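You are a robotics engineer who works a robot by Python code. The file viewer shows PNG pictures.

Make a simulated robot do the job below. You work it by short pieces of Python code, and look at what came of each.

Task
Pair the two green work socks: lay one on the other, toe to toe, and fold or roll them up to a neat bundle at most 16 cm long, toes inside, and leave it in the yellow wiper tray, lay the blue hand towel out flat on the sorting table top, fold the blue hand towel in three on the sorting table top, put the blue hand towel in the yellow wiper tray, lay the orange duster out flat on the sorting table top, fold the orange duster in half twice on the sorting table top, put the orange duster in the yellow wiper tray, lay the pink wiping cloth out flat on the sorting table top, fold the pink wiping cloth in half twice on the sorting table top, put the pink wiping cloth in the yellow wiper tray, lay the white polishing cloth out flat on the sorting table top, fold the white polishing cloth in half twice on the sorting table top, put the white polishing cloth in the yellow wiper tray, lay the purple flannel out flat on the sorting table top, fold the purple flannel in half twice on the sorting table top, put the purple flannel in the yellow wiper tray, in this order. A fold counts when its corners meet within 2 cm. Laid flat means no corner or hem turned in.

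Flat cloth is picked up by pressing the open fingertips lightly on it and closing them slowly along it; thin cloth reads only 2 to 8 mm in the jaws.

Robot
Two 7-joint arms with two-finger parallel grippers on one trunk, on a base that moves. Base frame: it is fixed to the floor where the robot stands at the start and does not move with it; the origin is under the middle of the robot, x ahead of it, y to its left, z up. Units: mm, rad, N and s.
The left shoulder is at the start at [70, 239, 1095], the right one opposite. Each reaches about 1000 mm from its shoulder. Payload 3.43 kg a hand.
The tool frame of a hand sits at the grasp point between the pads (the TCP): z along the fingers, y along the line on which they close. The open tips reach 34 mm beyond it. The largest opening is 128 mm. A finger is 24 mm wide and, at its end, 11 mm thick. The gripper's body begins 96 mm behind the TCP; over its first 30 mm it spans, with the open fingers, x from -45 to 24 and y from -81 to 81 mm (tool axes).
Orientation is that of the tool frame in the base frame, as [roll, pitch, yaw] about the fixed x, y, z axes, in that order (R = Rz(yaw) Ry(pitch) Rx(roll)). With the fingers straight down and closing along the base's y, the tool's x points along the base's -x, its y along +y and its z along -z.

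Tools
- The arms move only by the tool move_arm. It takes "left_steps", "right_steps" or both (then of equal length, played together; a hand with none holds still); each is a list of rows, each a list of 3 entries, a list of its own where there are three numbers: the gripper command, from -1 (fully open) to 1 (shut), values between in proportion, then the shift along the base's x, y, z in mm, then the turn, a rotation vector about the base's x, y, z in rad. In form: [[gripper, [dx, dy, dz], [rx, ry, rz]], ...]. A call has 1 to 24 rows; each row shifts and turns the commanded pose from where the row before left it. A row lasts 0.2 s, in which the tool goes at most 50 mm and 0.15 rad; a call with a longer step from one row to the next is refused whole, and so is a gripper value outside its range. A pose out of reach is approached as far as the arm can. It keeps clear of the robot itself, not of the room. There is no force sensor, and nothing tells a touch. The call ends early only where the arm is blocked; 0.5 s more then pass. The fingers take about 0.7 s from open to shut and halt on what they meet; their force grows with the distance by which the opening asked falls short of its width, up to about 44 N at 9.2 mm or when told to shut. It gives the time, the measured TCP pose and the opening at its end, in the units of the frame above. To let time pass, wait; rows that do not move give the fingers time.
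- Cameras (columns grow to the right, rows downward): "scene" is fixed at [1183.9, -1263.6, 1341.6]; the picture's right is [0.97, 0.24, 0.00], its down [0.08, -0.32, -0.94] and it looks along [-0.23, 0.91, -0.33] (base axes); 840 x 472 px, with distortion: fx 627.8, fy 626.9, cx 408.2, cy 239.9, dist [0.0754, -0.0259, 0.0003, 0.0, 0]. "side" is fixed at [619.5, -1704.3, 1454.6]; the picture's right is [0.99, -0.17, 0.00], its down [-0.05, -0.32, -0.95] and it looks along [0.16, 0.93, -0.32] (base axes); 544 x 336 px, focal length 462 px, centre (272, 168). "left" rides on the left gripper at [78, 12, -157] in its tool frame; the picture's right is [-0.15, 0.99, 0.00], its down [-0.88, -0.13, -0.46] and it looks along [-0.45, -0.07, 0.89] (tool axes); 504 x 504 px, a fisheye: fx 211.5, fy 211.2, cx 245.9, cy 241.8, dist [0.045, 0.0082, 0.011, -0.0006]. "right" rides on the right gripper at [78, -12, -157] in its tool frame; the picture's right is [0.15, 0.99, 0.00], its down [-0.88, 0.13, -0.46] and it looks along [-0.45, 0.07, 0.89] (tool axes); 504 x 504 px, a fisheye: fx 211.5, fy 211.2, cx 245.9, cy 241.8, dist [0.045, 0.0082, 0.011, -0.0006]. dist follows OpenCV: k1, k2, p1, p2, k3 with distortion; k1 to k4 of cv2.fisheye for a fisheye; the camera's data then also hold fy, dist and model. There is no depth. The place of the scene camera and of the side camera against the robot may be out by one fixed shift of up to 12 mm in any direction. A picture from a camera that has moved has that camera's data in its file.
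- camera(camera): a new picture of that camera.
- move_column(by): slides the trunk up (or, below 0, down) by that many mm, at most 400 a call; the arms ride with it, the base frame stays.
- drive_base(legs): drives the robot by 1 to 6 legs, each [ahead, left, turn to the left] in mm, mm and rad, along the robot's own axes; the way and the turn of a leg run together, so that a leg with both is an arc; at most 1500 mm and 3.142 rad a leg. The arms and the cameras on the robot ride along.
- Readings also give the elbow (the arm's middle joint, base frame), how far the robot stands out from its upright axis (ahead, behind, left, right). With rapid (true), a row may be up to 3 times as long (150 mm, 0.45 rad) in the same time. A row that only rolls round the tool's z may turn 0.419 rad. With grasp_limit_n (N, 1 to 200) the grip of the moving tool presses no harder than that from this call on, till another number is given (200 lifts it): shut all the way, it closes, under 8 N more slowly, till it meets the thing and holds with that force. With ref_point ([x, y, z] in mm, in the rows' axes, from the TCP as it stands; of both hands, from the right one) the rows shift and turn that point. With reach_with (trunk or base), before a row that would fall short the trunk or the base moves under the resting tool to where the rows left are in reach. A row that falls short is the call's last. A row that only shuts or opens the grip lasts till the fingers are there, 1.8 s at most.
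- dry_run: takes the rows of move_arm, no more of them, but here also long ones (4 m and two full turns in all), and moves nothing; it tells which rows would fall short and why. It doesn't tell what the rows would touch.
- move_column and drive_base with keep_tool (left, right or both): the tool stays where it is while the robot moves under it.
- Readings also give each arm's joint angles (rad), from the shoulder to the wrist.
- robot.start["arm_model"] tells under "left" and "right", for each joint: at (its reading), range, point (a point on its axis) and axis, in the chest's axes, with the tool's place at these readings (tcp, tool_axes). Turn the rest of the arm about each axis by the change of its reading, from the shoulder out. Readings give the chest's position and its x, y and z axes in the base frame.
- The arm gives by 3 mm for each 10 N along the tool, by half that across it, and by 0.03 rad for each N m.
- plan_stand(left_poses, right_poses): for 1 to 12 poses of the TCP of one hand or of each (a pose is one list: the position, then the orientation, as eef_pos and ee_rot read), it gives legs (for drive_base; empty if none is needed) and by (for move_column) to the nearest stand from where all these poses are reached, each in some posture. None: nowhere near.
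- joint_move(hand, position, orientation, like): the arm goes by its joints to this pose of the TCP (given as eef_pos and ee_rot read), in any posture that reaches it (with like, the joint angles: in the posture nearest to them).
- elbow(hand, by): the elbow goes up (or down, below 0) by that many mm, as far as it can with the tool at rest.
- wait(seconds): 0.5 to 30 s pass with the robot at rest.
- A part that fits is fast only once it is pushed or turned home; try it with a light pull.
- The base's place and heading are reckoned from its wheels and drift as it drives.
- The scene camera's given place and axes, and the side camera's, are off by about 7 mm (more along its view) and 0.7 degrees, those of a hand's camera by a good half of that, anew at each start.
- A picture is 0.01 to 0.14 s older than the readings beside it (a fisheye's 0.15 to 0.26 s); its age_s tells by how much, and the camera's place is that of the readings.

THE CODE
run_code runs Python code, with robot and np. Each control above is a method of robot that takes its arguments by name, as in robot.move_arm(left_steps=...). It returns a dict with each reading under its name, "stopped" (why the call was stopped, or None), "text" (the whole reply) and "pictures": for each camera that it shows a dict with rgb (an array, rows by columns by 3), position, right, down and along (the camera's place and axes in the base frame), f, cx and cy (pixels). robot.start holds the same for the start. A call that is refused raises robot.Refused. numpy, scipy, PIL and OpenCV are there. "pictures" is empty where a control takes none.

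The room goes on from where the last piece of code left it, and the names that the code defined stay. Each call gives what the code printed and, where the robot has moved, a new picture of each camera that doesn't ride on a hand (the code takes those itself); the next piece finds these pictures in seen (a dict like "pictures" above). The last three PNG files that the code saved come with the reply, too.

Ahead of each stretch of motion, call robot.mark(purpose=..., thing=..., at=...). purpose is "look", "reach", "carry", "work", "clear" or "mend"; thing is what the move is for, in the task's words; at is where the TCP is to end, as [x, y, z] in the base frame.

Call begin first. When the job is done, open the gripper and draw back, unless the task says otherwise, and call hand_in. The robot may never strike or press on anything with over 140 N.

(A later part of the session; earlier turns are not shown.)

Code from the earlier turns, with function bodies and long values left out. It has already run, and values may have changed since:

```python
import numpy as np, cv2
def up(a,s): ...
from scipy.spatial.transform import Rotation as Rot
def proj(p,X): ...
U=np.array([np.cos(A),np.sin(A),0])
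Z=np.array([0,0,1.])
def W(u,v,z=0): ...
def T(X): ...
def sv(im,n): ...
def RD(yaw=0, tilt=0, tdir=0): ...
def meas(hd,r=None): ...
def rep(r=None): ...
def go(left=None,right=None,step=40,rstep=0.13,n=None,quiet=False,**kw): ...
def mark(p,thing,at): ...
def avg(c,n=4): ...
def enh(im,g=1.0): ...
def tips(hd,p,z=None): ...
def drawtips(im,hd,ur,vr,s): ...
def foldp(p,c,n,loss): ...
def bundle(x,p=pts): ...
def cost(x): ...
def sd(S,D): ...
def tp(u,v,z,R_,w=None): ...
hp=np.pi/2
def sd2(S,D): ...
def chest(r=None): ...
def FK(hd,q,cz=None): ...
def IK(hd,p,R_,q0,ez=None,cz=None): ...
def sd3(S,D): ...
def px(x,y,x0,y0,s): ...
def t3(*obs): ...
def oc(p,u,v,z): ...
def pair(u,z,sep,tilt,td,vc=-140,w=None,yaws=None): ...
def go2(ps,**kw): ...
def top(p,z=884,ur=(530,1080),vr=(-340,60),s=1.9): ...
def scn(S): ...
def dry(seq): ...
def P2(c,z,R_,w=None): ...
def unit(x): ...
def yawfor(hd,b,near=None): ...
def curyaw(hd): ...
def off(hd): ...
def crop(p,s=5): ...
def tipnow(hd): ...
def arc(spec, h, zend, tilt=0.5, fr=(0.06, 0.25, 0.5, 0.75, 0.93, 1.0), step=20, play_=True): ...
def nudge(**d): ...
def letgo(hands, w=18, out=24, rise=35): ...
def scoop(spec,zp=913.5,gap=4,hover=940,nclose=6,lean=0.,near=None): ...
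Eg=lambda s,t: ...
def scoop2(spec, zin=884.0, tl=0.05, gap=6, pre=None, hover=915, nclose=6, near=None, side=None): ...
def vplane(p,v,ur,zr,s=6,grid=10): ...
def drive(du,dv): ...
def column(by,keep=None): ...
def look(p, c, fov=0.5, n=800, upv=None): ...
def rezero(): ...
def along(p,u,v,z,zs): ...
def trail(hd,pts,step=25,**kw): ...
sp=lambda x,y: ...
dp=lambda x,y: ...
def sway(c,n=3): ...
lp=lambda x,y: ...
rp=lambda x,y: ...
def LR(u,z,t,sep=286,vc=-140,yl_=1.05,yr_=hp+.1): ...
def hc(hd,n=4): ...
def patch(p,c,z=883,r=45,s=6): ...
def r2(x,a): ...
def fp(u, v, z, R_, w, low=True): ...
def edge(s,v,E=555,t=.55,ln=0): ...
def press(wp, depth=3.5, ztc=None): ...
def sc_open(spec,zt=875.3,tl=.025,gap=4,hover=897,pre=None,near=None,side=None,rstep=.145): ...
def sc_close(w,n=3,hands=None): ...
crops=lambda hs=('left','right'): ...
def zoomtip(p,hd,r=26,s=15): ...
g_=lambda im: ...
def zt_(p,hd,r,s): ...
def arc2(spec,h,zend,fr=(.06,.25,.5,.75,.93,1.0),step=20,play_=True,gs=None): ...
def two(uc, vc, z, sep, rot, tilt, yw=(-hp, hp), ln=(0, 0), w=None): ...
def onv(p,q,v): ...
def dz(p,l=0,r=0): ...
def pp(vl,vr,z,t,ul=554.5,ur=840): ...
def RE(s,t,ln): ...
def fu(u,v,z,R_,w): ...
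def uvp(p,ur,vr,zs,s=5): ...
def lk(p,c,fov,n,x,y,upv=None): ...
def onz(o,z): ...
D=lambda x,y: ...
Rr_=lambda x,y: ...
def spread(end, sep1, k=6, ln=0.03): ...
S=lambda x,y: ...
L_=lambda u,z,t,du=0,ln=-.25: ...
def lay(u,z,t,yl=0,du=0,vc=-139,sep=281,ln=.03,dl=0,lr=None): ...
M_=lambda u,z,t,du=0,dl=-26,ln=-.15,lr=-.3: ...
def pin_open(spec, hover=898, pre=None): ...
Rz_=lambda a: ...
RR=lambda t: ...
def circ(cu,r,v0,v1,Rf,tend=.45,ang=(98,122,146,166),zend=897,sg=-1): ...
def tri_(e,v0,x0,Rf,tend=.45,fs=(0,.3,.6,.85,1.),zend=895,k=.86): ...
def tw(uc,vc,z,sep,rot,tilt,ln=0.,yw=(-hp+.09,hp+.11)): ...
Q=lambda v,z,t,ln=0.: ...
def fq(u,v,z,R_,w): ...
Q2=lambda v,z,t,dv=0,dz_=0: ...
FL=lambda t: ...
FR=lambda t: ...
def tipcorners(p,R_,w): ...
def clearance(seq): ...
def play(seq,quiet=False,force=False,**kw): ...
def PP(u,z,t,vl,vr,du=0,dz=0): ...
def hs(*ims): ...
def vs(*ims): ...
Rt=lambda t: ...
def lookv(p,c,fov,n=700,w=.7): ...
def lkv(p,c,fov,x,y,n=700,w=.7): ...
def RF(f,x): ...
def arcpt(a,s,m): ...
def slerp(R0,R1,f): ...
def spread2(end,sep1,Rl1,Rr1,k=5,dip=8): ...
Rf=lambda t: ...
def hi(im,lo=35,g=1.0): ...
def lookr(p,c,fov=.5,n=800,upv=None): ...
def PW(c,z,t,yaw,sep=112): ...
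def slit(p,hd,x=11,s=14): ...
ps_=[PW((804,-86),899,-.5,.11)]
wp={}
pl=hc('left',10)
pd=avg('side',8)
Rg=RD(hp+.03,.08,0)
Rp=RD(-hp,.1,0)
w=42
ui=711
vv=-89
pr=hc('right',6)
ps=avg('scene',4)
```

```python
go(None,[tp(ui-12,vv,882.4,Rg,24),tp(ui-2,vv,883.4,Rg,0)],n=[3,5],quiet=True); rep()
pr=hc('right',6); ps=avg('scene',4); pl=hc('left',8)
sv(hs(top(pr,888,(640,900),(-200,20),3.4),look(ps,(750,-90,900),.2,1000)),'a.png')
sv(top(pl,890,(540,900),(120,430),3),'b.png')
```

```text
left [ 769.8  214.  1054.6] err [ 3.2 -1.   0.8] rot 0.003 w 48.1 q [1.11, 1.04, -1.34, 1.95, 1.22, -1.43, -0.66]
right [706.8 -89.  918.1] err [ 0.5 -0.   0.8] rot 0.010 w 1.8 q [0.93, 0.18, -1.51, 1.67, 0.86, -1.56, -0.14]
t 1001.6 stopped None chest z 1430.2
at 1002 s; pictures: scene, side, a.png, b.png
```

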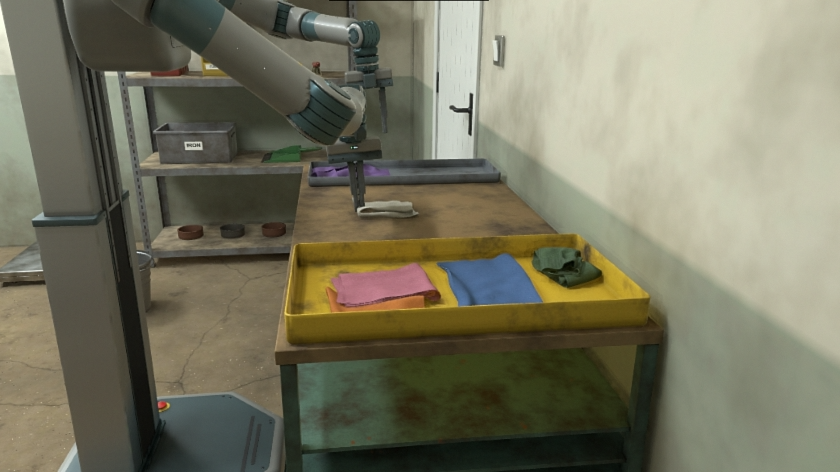

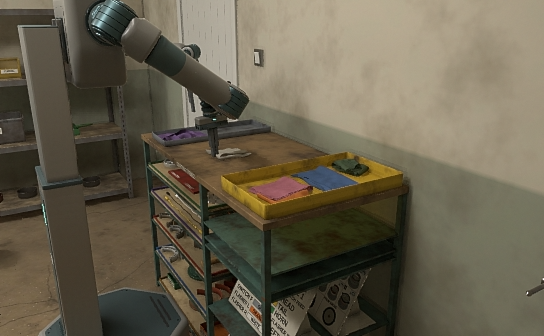

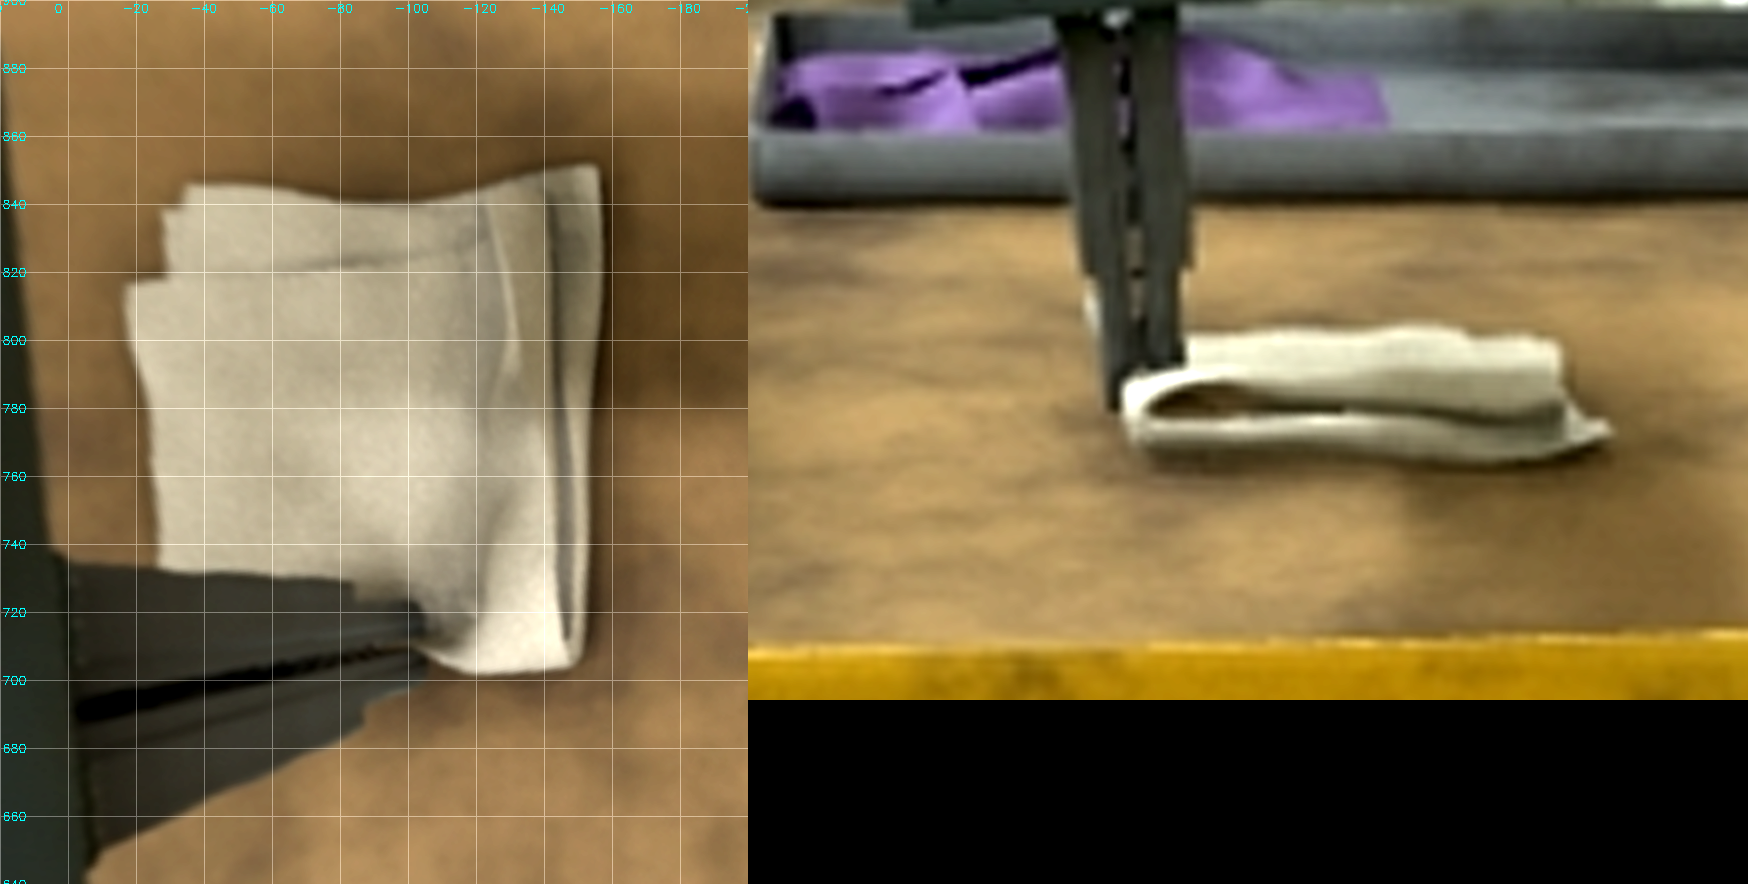

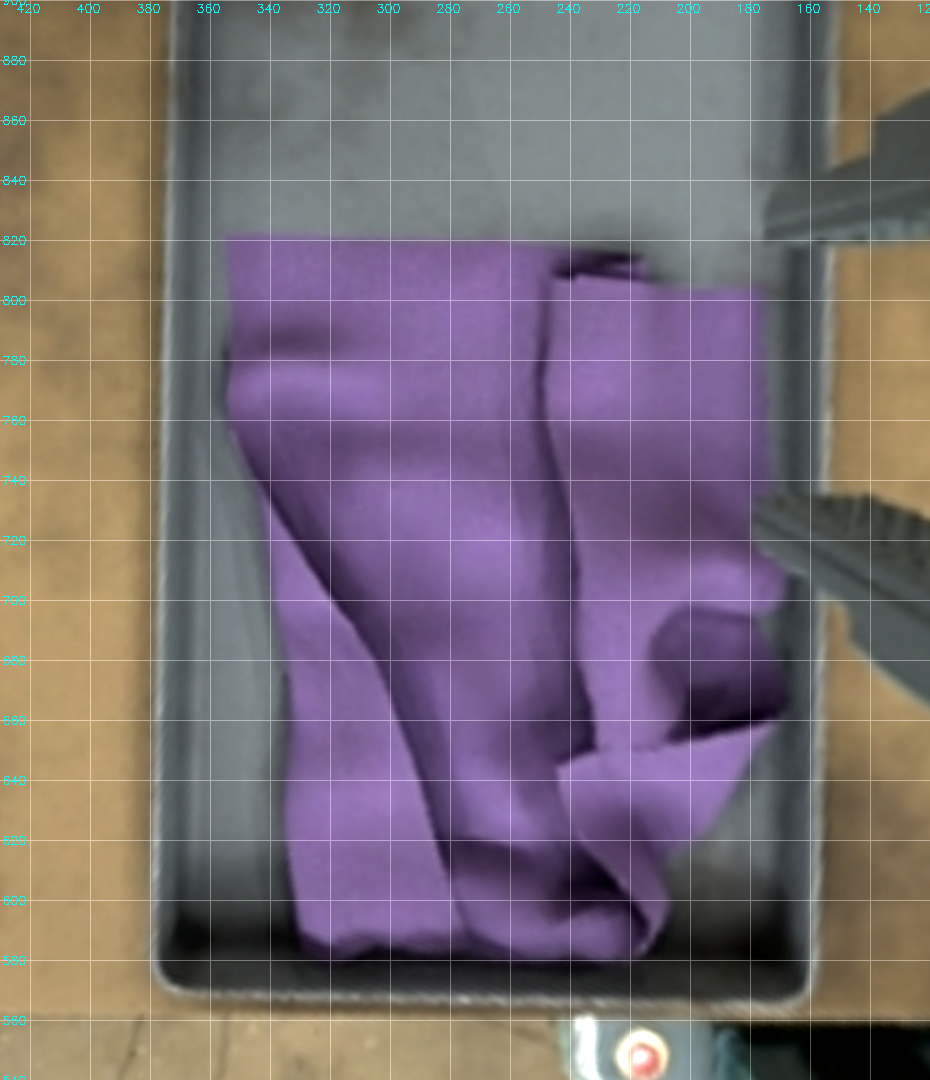

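```python
mark('mend','white polishing cloth',(510,-95,1040))
go(None,[tp(708,-89,915,RD(hp+.03,.04,0)),tp(680,-90,985,RD(hp+.02,-.05,0)),tp(600,-92,1045,RD(hp,-.15,0)),tp(510,-95,1045,RD(hp,-.25,0))],step=[10,18,25,25],quiet=True); rep()
pr=hc('right',6); ps=avg('scene',4); pd=avg('side',4)
sv(hs(look(ps,(520,-95,960),.25,900),look(pd,(520,-95,960),.2,900)),'a.png')
sv(look(pr,(515,-95,950),1.0,900,upv=U),'b.png')
```

```text
left [ 769.9  214.  1054.5] err [ 3.3 -1.   0.7] rot 0.003 w 48.1 q [1.11, 1.04, -1.34, 1.95, 1.22, -1.43, -0.66]
right [ 519.6  -97.1 1078.3] err [ 1.1 -2.1  0.4] rot 0.006 w 1.8 q [1.11, 0.16, -1.51, 2.17, 1.41, -1.71, 0.41]
t 1005.5 stopped None chest z 1430.0
at 1006 s; pictures: scene, side, a.png, b.png
```

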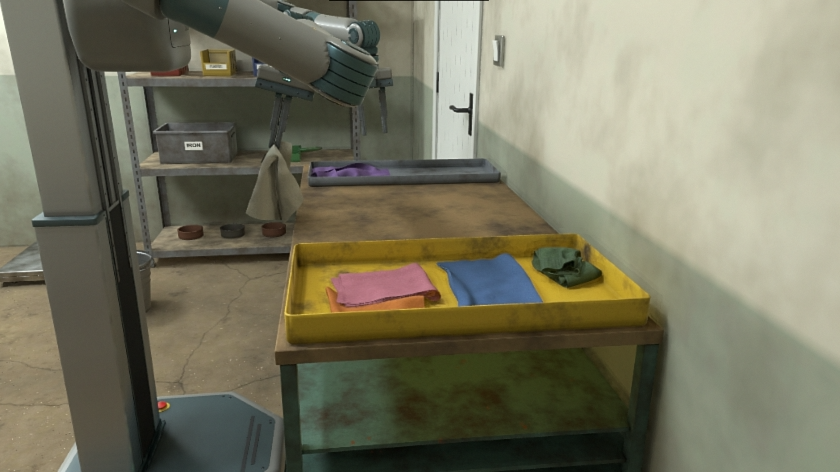

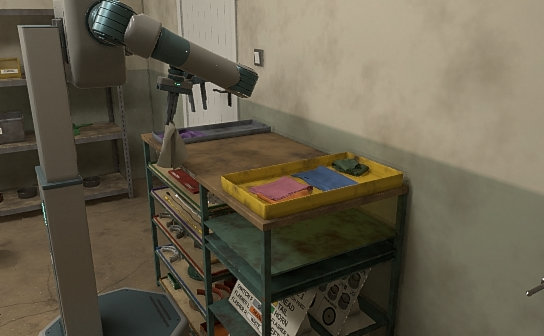

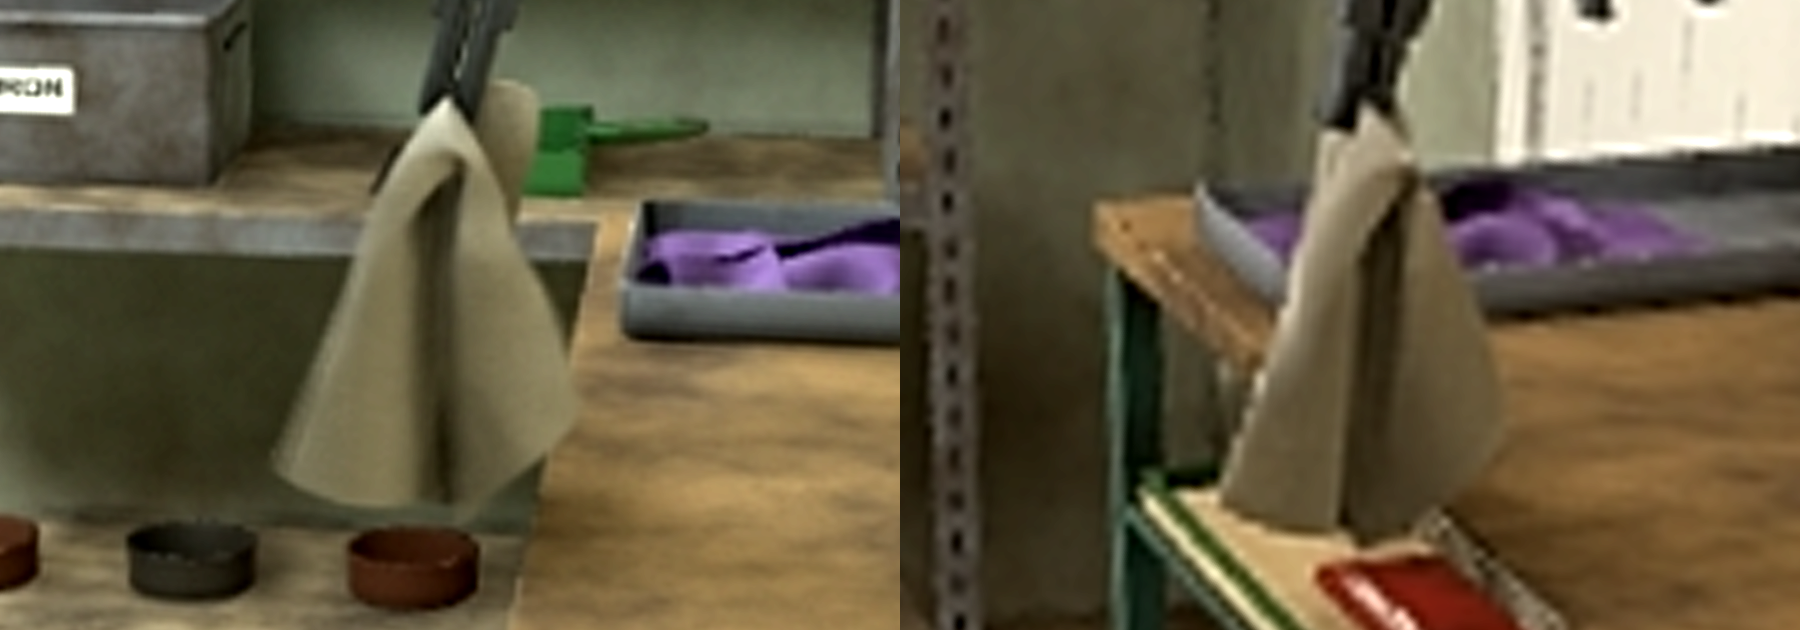

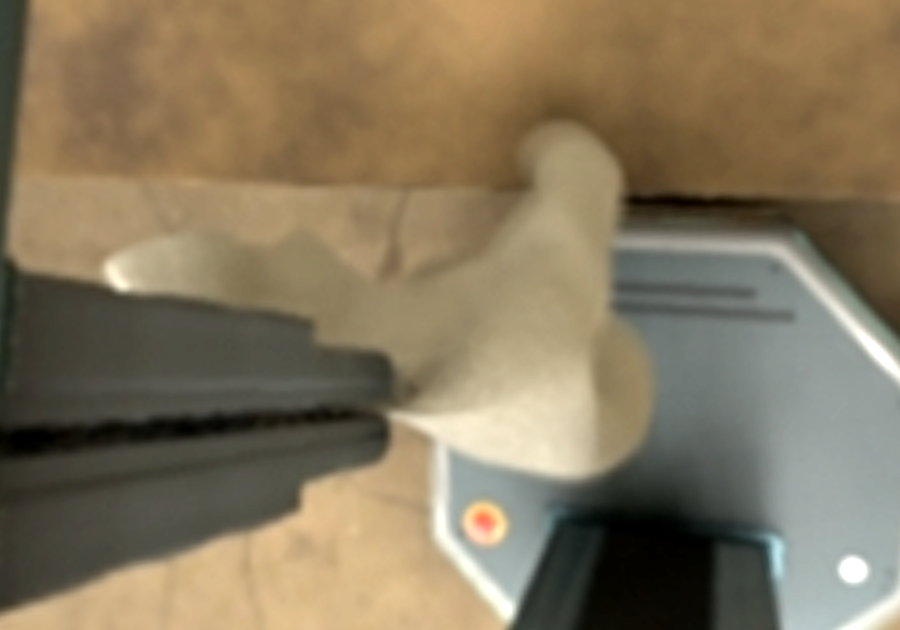

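```python
pl=hc('left',8); pr=hc('right',8); ps=avg('scene',8); pd=avg('side',8)
sv(hs(lookv(pl,(520,-95,960),.5,900),lookv(ps,(520,-95,960),.18,900),lookv(pd,(520,-95,960),.15,900)),'a.png')
sv(up(enh(pr['rgb']),2),'b.png')
```

```text
at 1008 s; pictures: a.png, b.png
```

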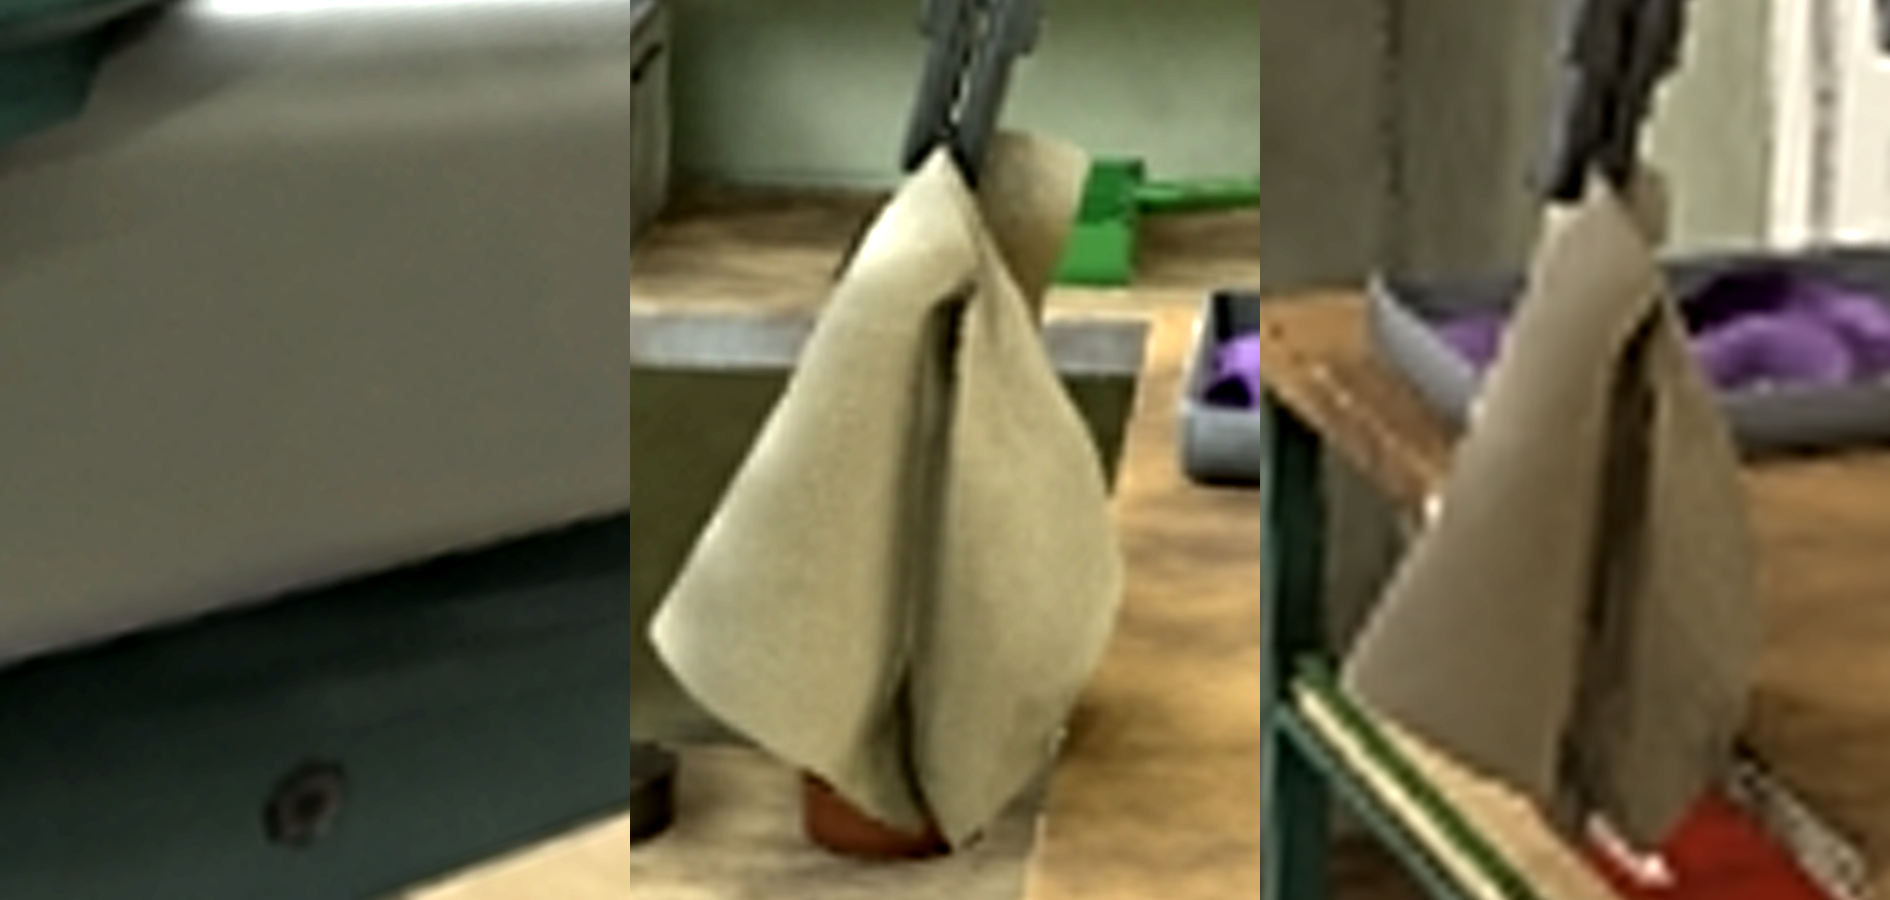

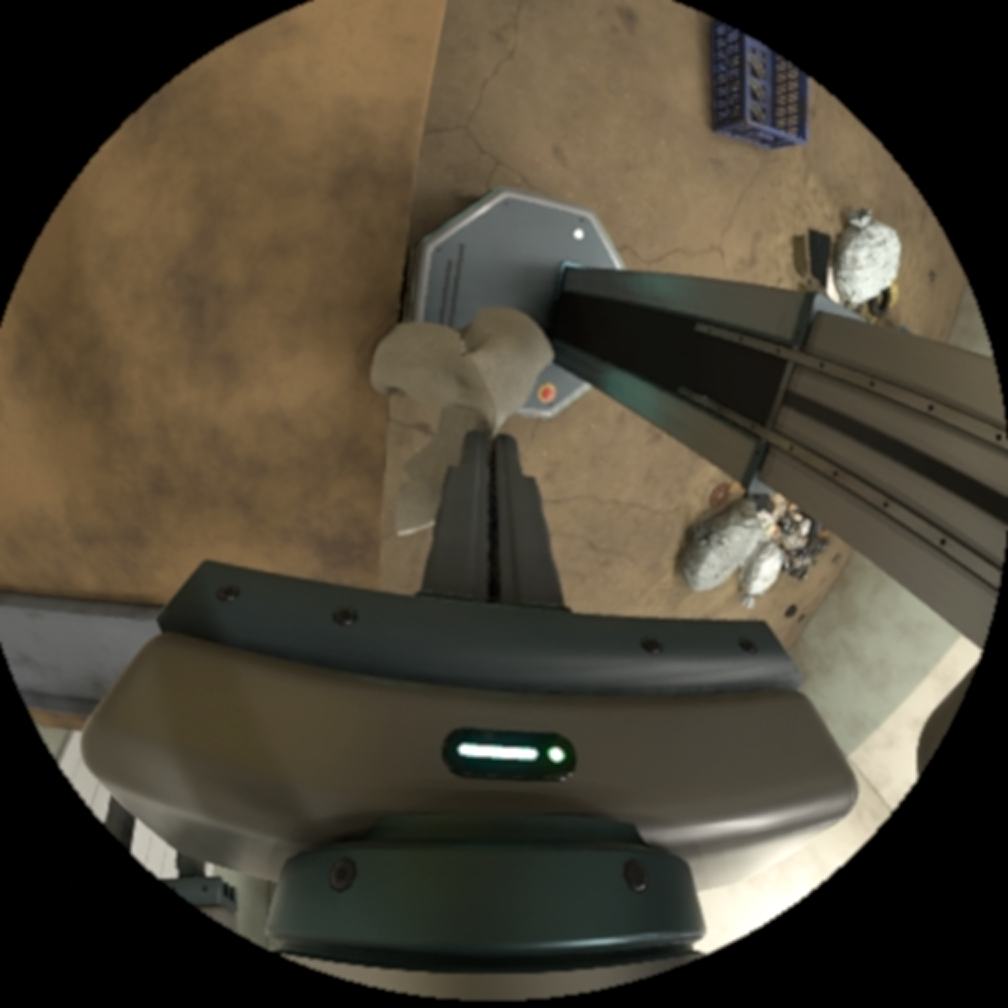

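```python
mark('mend','white polishing cloth',(650,-120,1170))
RL=RD(-hp,1.25,-hp)
go([tp(720,190,1050,RD(-hp,.6,-hp),55),tp(650,110,1070,RL,60)],[tp(560,-105,1110,RD(hp,-.15,0)),tp(650,-120,1170,RD(hp,0,0))],step=22,rstep=.11,quiet=True); rep()
robot.wait(seconds=1.0)
pl=hc('left',8); pr=hc('right',8); ps=avg('scene',8); pd=avg('side',8)
c=(650,-110,1075)
sv(hs(lookv(pl,c,.75,900),lookv(ps,c,.2,900),lookv(pd,c,.16,900)),'a.png')
sv(look(pr,c,1.0,900,upv=U),'b.png')
```

```text
left [ 652.6  140.  1081.8] err [ 2.6 -2.2  1.1] rot 0.003 w 60.5 q [0.54, 1.26, -1.08, 1.82, 2.62, -0.93, -1.86]
right [ 651.  -120.8 1204.6] err [ 1.  -0.8  0.6] rot 0.009 w 1.8 q [1.46, 0.24, -1.42, 2.09, 1.54, -1.74, 0.26]
t 1010.7 stopped None chest z 1432.2
at 1013 s; pictures: scene, side, a.png, b.png
```

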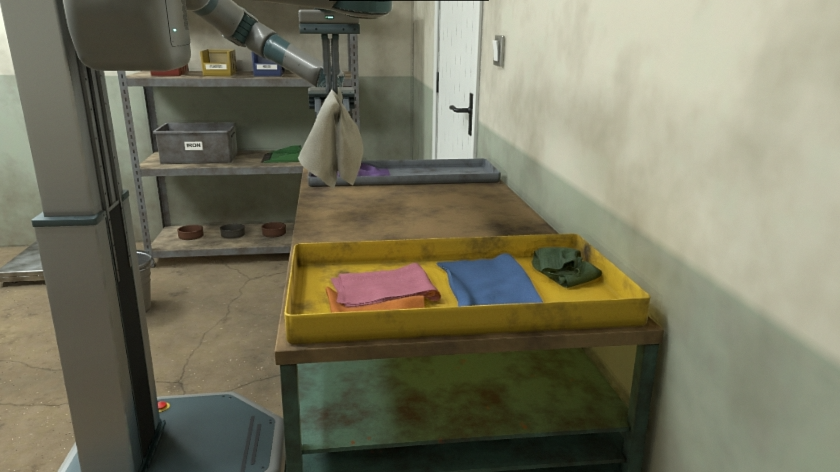

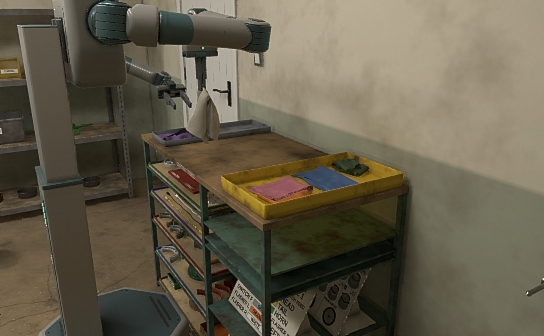

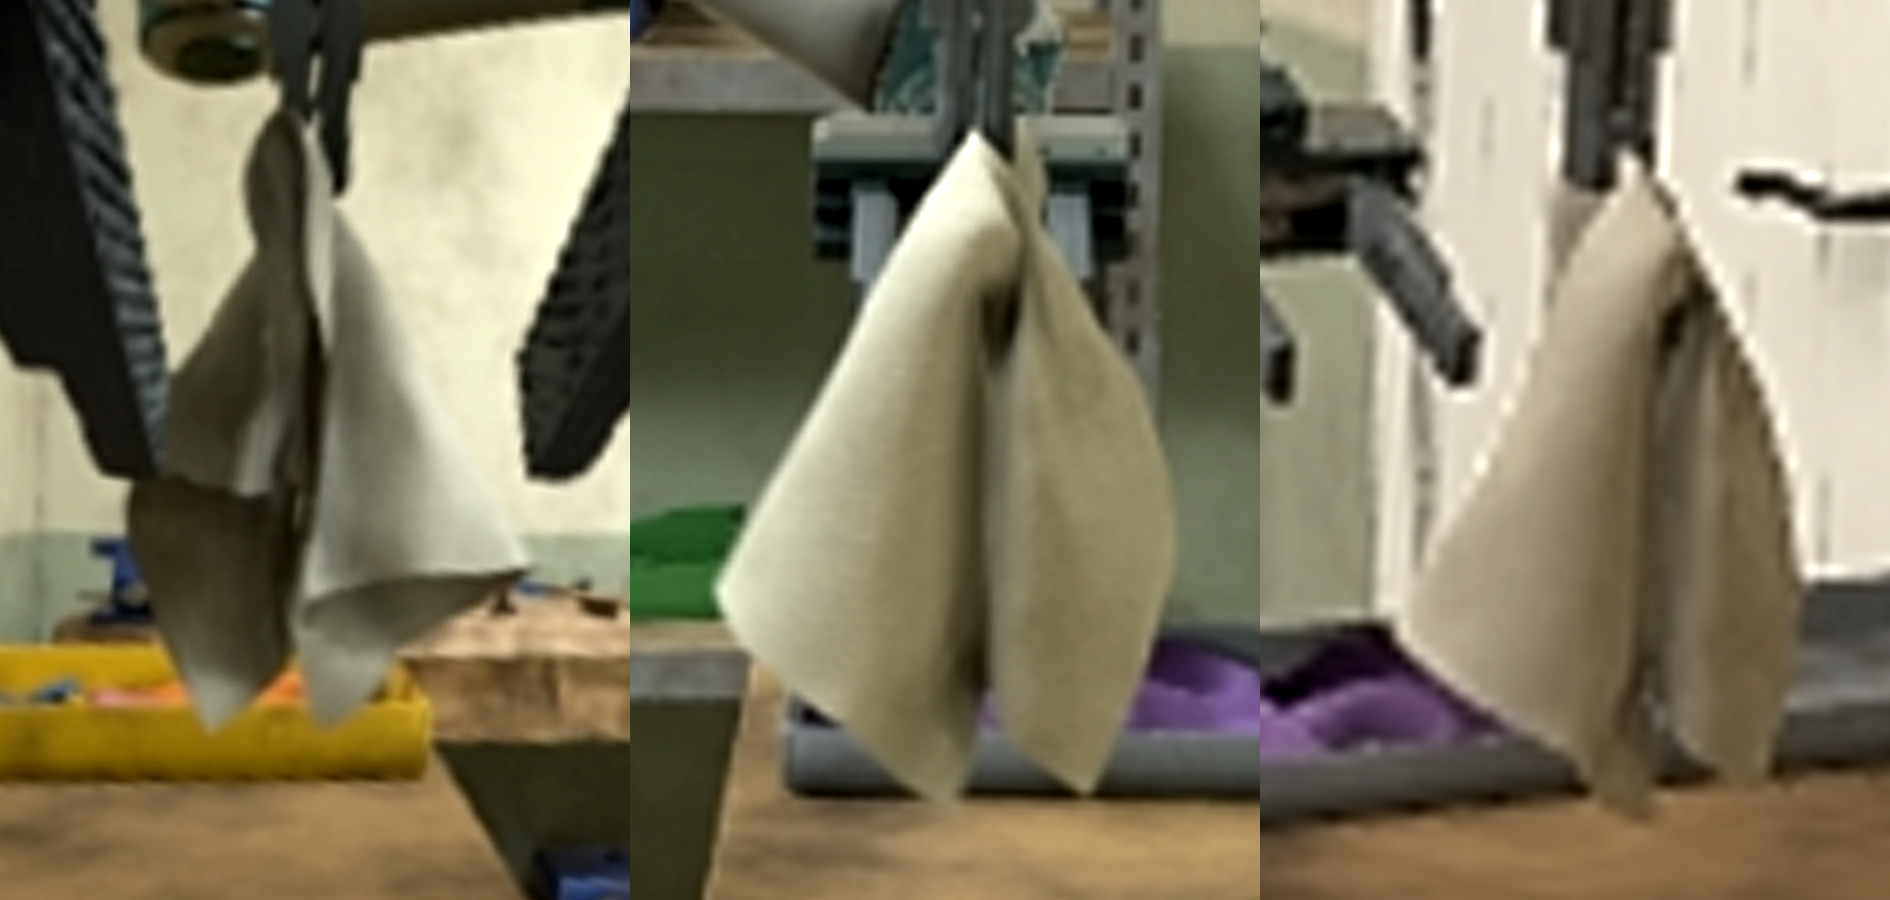

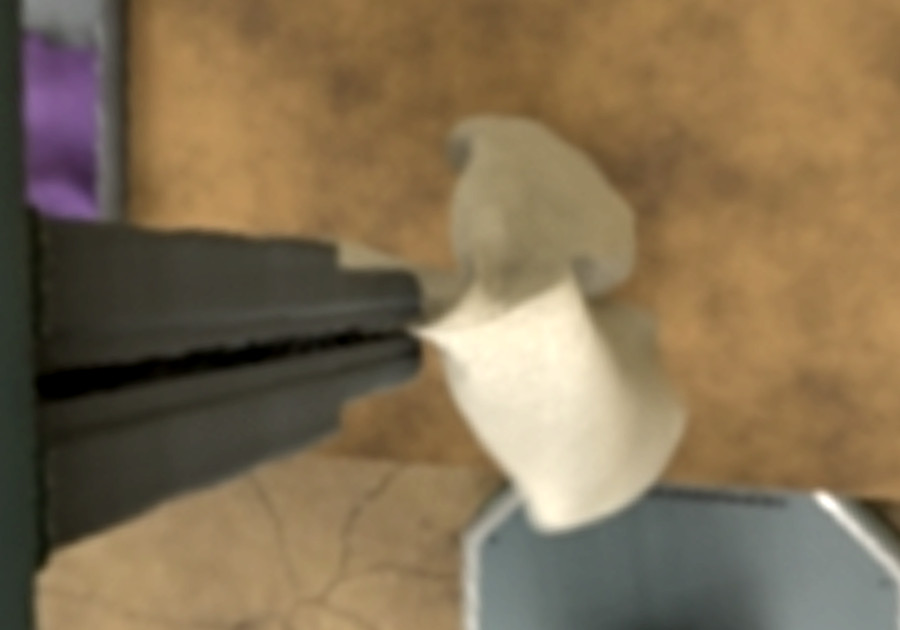

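```python
Lq=lambda x,y:lkv(pl,c,.75,x,y,900); Sq=lambda x,y:lkv(ps,c,.2,x-630,y,900); Dq=lambda x,y:lkv(pd,c,.16,x-1260,y,900)
print('near',t3(Lq(328,728),Sq(940,808)),t3(Lq(328,728),Dq(1640,818)),t3(Sq(940,808),Dq(1640,818)))
print('far',t3(Lq(212,732),Sq(1088,797)),t3(Lq(212,732),Dq(1750,790)),t3(Sq(1088,797),Dq(1750,790)))
print('wing',t3(Lq(530,570),Sq(716,595)),t3(Lq(530,570),Dq(1400,630)),t3(Sq(716,595),Dq(1400,630)))
print('tip',t3(Lq(335,195),Sq(975,150)),tipnow('right'),T(pl['position']))
Rq=lambda x,y:lk(pr,c,1.0,900,x,y,upv=U)
print('wingR',t3(Lq(530,570),Rq(545,530)),t3(Sq(716,595),Rq(545,530)))
c2=(630,-120,1010)
sv(hs(look(pl,c2,.4,900),look(ps,c2,.11,900)),'a.png')
```

```text
near (array([ 645.6, -168.9,  965.7]), [2.8, 2.8]) (array([ 643.5, -179.4,  965. ]), [1.6, 1.6]) (array([ 648.3, -171.2,  964.7]), [1.3, 1.3])
far (array([ 693.1, -162.7,  966.7]), [4.4, 4.4]) (array([ 689.7, -164.8,  966.2]), [1.2, 1.2]) (array([ 697.9, -148.2,  963. ]), [0.8, 0.8])
wing (array([ 571.6, -126.2, 1029.8]), [2.2, 2.2]) (array([ 565.4, -161.7, 1030.7]), [3.2, 3.2]) (array([ 573.9, -146.9, 1030.3]), [2.2, 2.2])
tip (array([ 650.4, -146.1, 1178.2]), [9.8, 9.8]) [ 650. -120. 1170.] [ 663.35094445  314.8164443  1056.65133118]
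wingR (array([ 567.8, -134. , 1031. ]), [0.6, 0.6]) (array([ 570.4, -134. , 1030.8]), [3.3, 3.3])
at 1013 s; pictures: a.png
```

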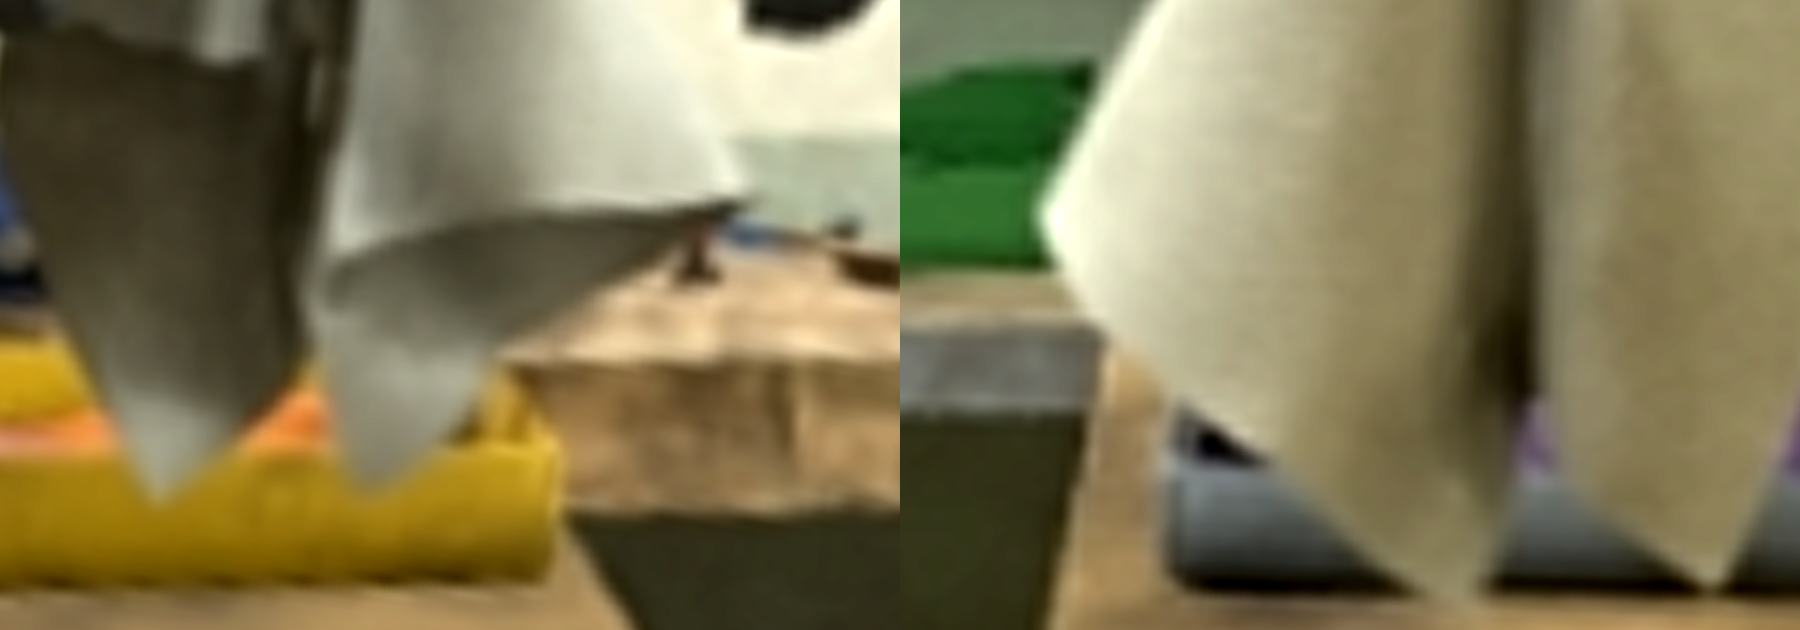

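```python
OLD=dict(pl=pl,ps=ps,pd=pd,pr=pr,R=meas('right')[1],P=W(*meas('right')[0]))
RL=RD(-hp,1.35,-hp)
go([tp(650,40,1020,RL,60)],[tp(650,-120,1170,RD(hp+1.0,0,0))],step=15,rstep=.1,quiet=True)
robot.wait(seconds=1.5)
pl=hc('left',8); pr=hc('right',8); ps=avg('scene',8); pd=avg('side',8)
c=(650,-110,1075)
sv(hs(lookv(pl,c,.85,900),lookv(ps,c,.2,900),lookv(pd,c,.16,900)),'a.png')
sv(look(pr,c,1.0,900,upv=U),'b.png')
```

```text
at 1018 s; pictures: scene, side, a.png, b.png
```

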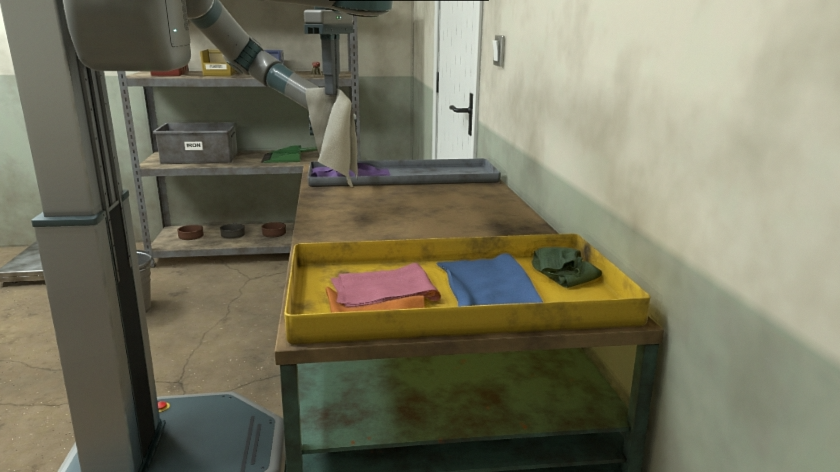

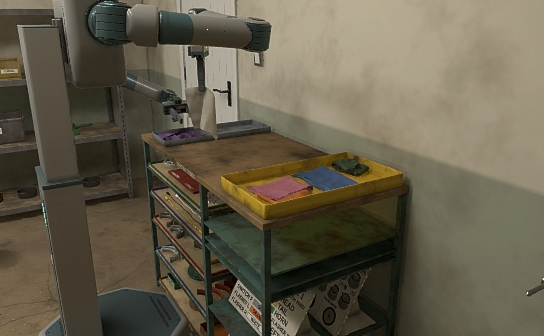

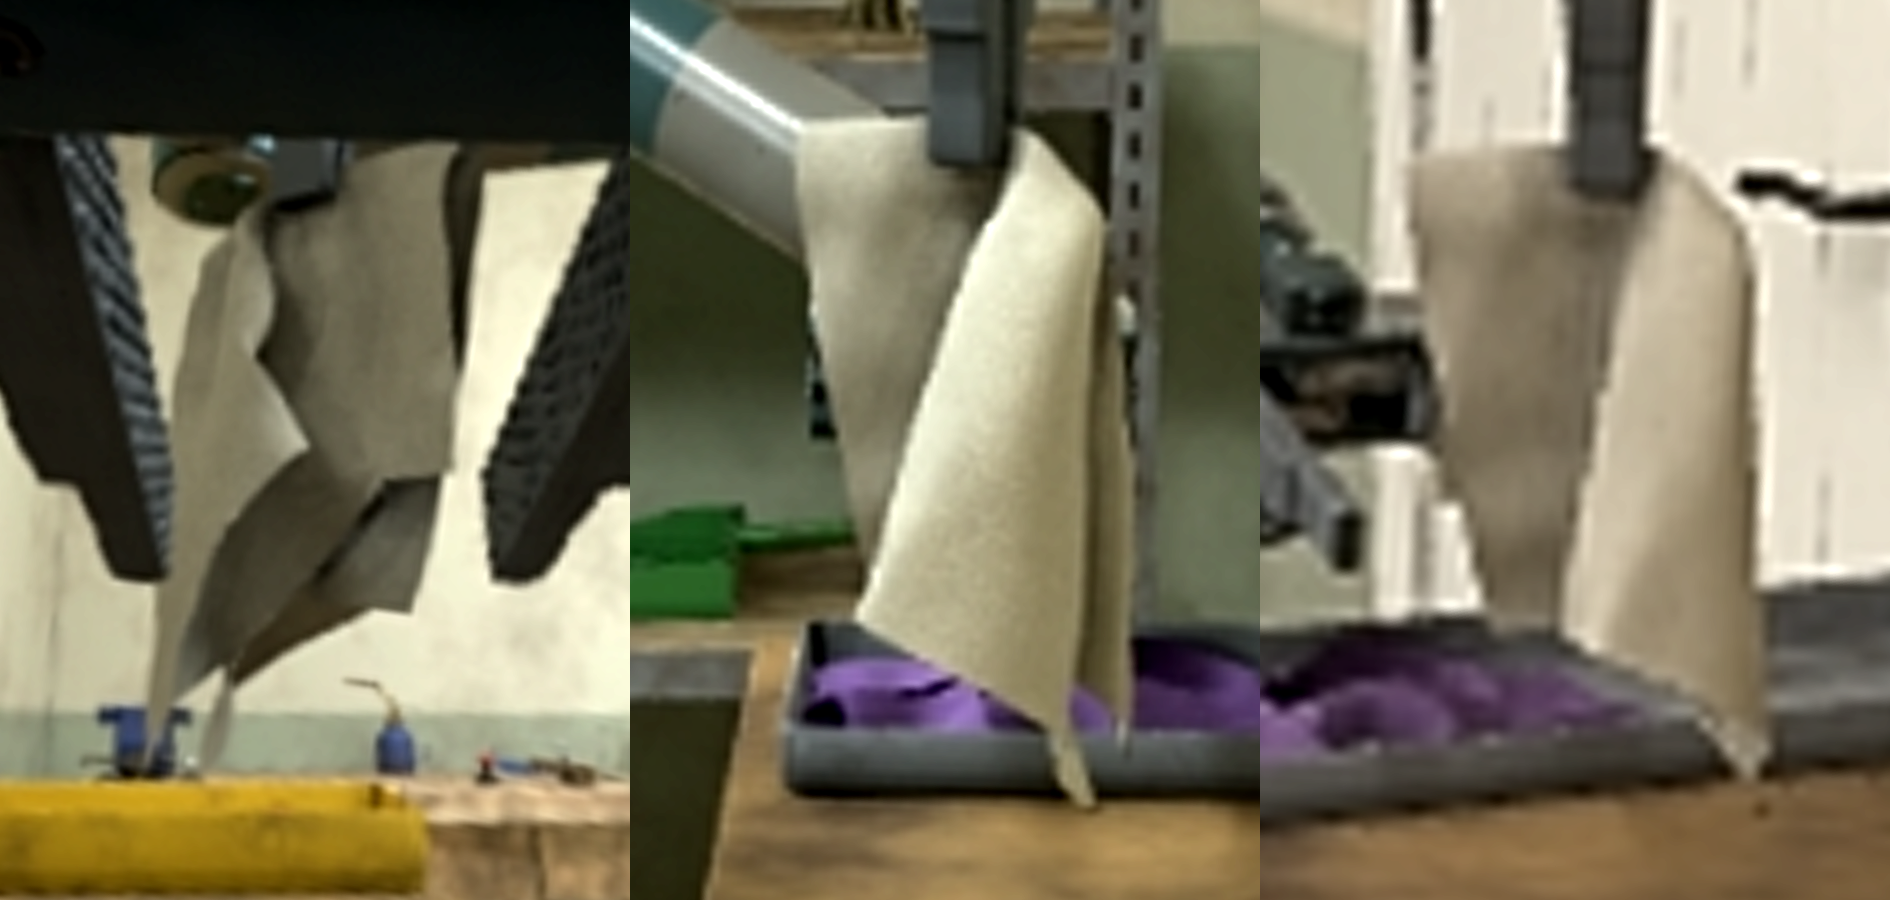

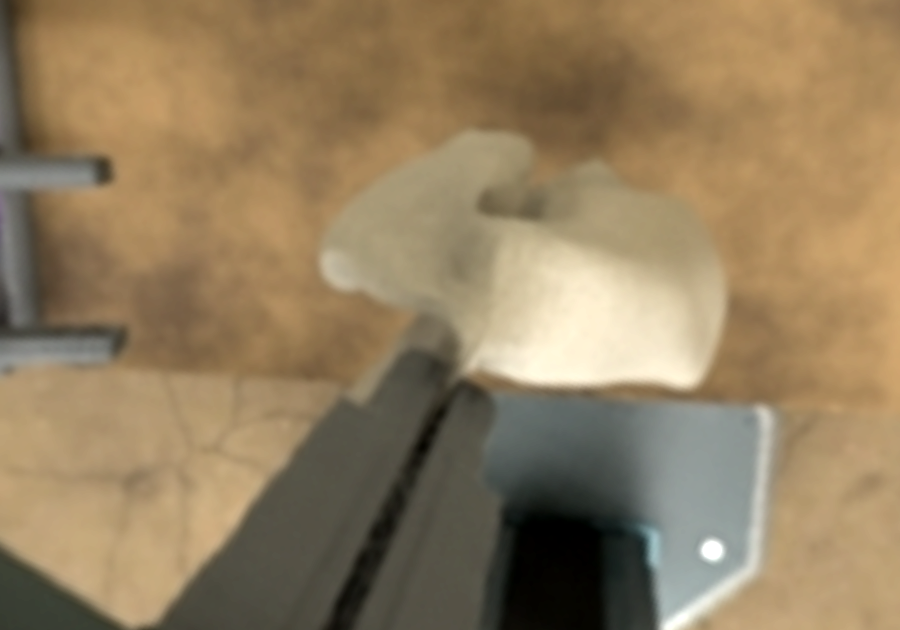

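```python
def rotcam(p,old):
    R1=meas('right')[1]; P1=W(*meas('right')[0]); D=R1*old['R'].inv(); q=dict(p)
    q['position']=P1+D.apply(p['position']-old['P'])
    for k in ('right','down','along'): q[k]=D.apply(p[k])
    return q
plo=rotcam(OLD['pl'],OLD); pso=rotcam(OLD['ps'],OLD)
Lo=lambda x,y:(plo,lkv(OLD['pl'],c,.75,x,y,900)[1])
Lq=lambda x,y:lkv(pl,c,.85,x,y,900)
print('long',t3(Lq(411,611),Lo(292,660)),t3(Lq(411,611),Lo(303,602)),t3(Lq(411,611),Dq(1492,632)))
print('short',t3(Lq(453,469),Lo(270,495)))
print('wing',t3(Lq(375,608),Lo(530,570)),t3(Lq(375,608),Sq(857,615)))
print(T(pl['position']))
im=lookv(OLD['pl'],c,.75,900).copy()
def pix(p,X,fov,n=900,w=.7):
    Xc=W(*c); a=unit(Xc-p['position']); r=unit(np.cross(a,Z)); d=np.cross(a,r); m=int(n*(1-w)/2); e=X-p['position']
    return ((e@r)/(e@a)+fov/2)/fov*(n-1)-m,((e@d)/(e@a)+fov/2)/fov*(n-1)
D=meas('right')[1]*OLD['R'].inv(); P1=W(*meas('right')[0])
for v_ in (-60,-80,-100,-120):
    X=W(*onv(*Lq(411,611),v_)); Xo=OLD['P']+D.inv().apply(X-P1); x,y=pix(OLD['pl'],Xo,.75); print(v_,T(X).round(0),round(x),round(y))
c2=(625,-90,1030)
sv(hs(look(pl,c2,.4,900),look(OLD['pl'],(650,-90,1020),.3,900)),'a.png')
```

```text
long (array([ 619.1,  -89.9, 1011.5]), [6.6, 6.6]) (array([ 620. ,  -96.5, 1021. ]), [2.4, 2.4]) (array([ 615.2, -124.9, 1020.1]), [1.5, 1.5])
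short (array([ 608.1,  -75.4, 1059.6]), [0.9, 0.9])
wing (array([ 621.2, -201.4, 1030.1]), [0.1, 0.1]) (array([ 622.9, -165.2, 1028. ]), [2.4, 2.4])
[663.34377399 242.71783736 985.82340842]
-60 [ 624.  -60. 1015.] 200 633
-80 [ 622.  -80. 1017.] 259 624
-100 [ 619. -100. 1019.] 314 615
-120 [ 617. -120. 1021.] 367 607
at 1018 s; pictures: a.png
```

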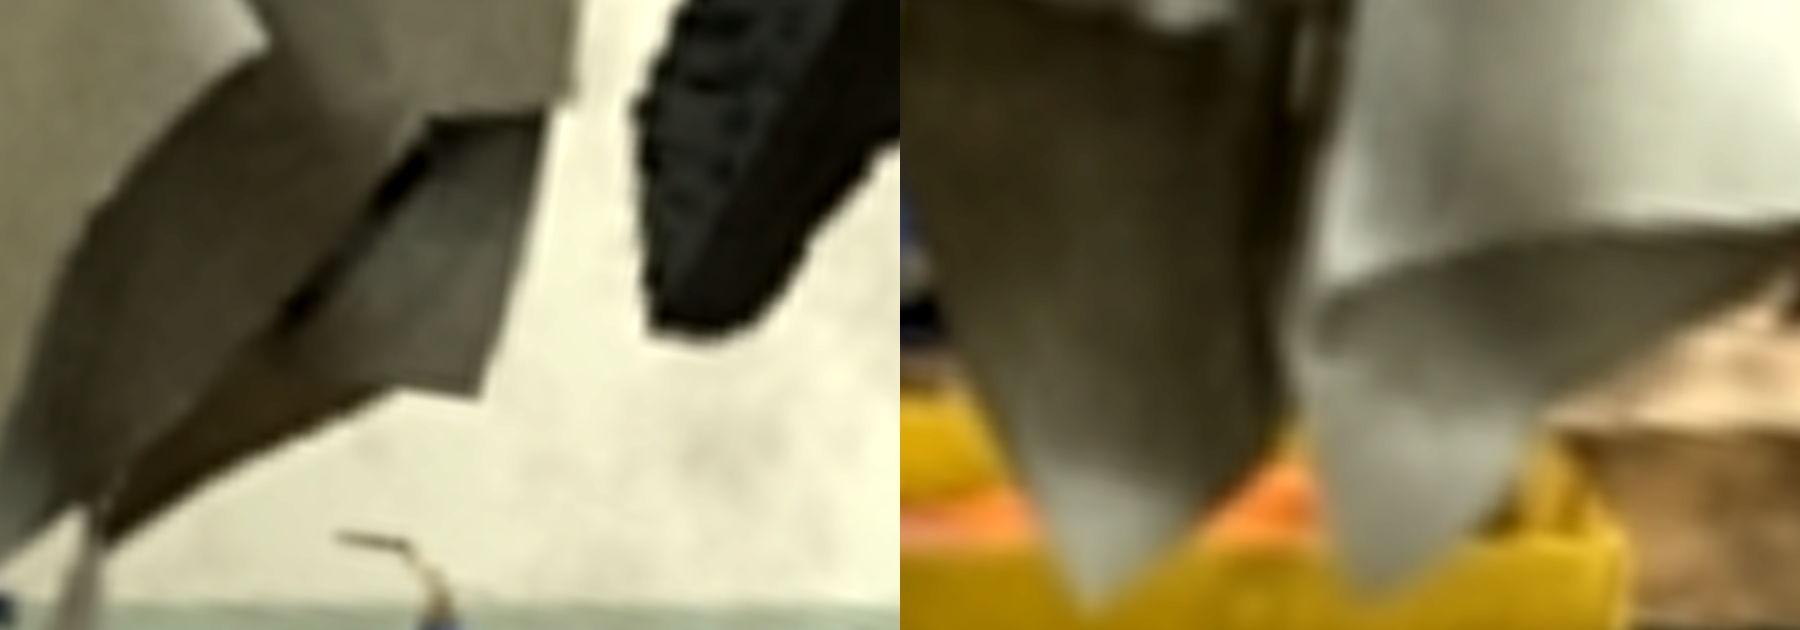

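```python
mark('mend','white polishing cloth',(628,-112,1029))
ya=.4; RG=Rot.from_euler('z',ya)*RD(-hp,1.45,-hp); f=T(RG.apply([0,0,1])); print(f.round(2),T(RG.apply([1,0,0])).round(2))
tg=np.array([626,-110,1029.])
go([tp(*(tg-f*70),RG,48),tp(*(tg-f*28),RG,46)],None,step=[22,14],rstep=.1,quiet=True); rep()
pl=hc('left',8); pr=hc('right',8); ps=avg('scene',8); pd=avg('side',8)
c2=(622,-98,1030)
sv(hs(look(pl,c2,.6,900),look(pd,c2,.12,900)),'a.png')
sv(hs(look(ps,c2,.14,900),look(pr,c2,.6,900,upv=U)),'b.png')
```

```text
[ 0.39 -0.91 -0.12] [-0.05  0.11 -0.99]
left [ 605.2  -55.7 1037.4] err [ 3.1 -2.4  0.9] rot 0.005 w 45.5 q [0.04, 0.92, -0.88, 2.14, 2.36, -0.18, -1.82]
right [ 650.9 -120.3 1204.4] err [ 0.9 -0.3  0.4] rot 0.004 w 1.8 q [1.47, 0.24, -1.42, 2.09, 1.54, -1.72, -0.74]
t 1019.8 stopped None chest z 1429.7
at 1020 s; pictures: scene, side, a.png, b.png
```

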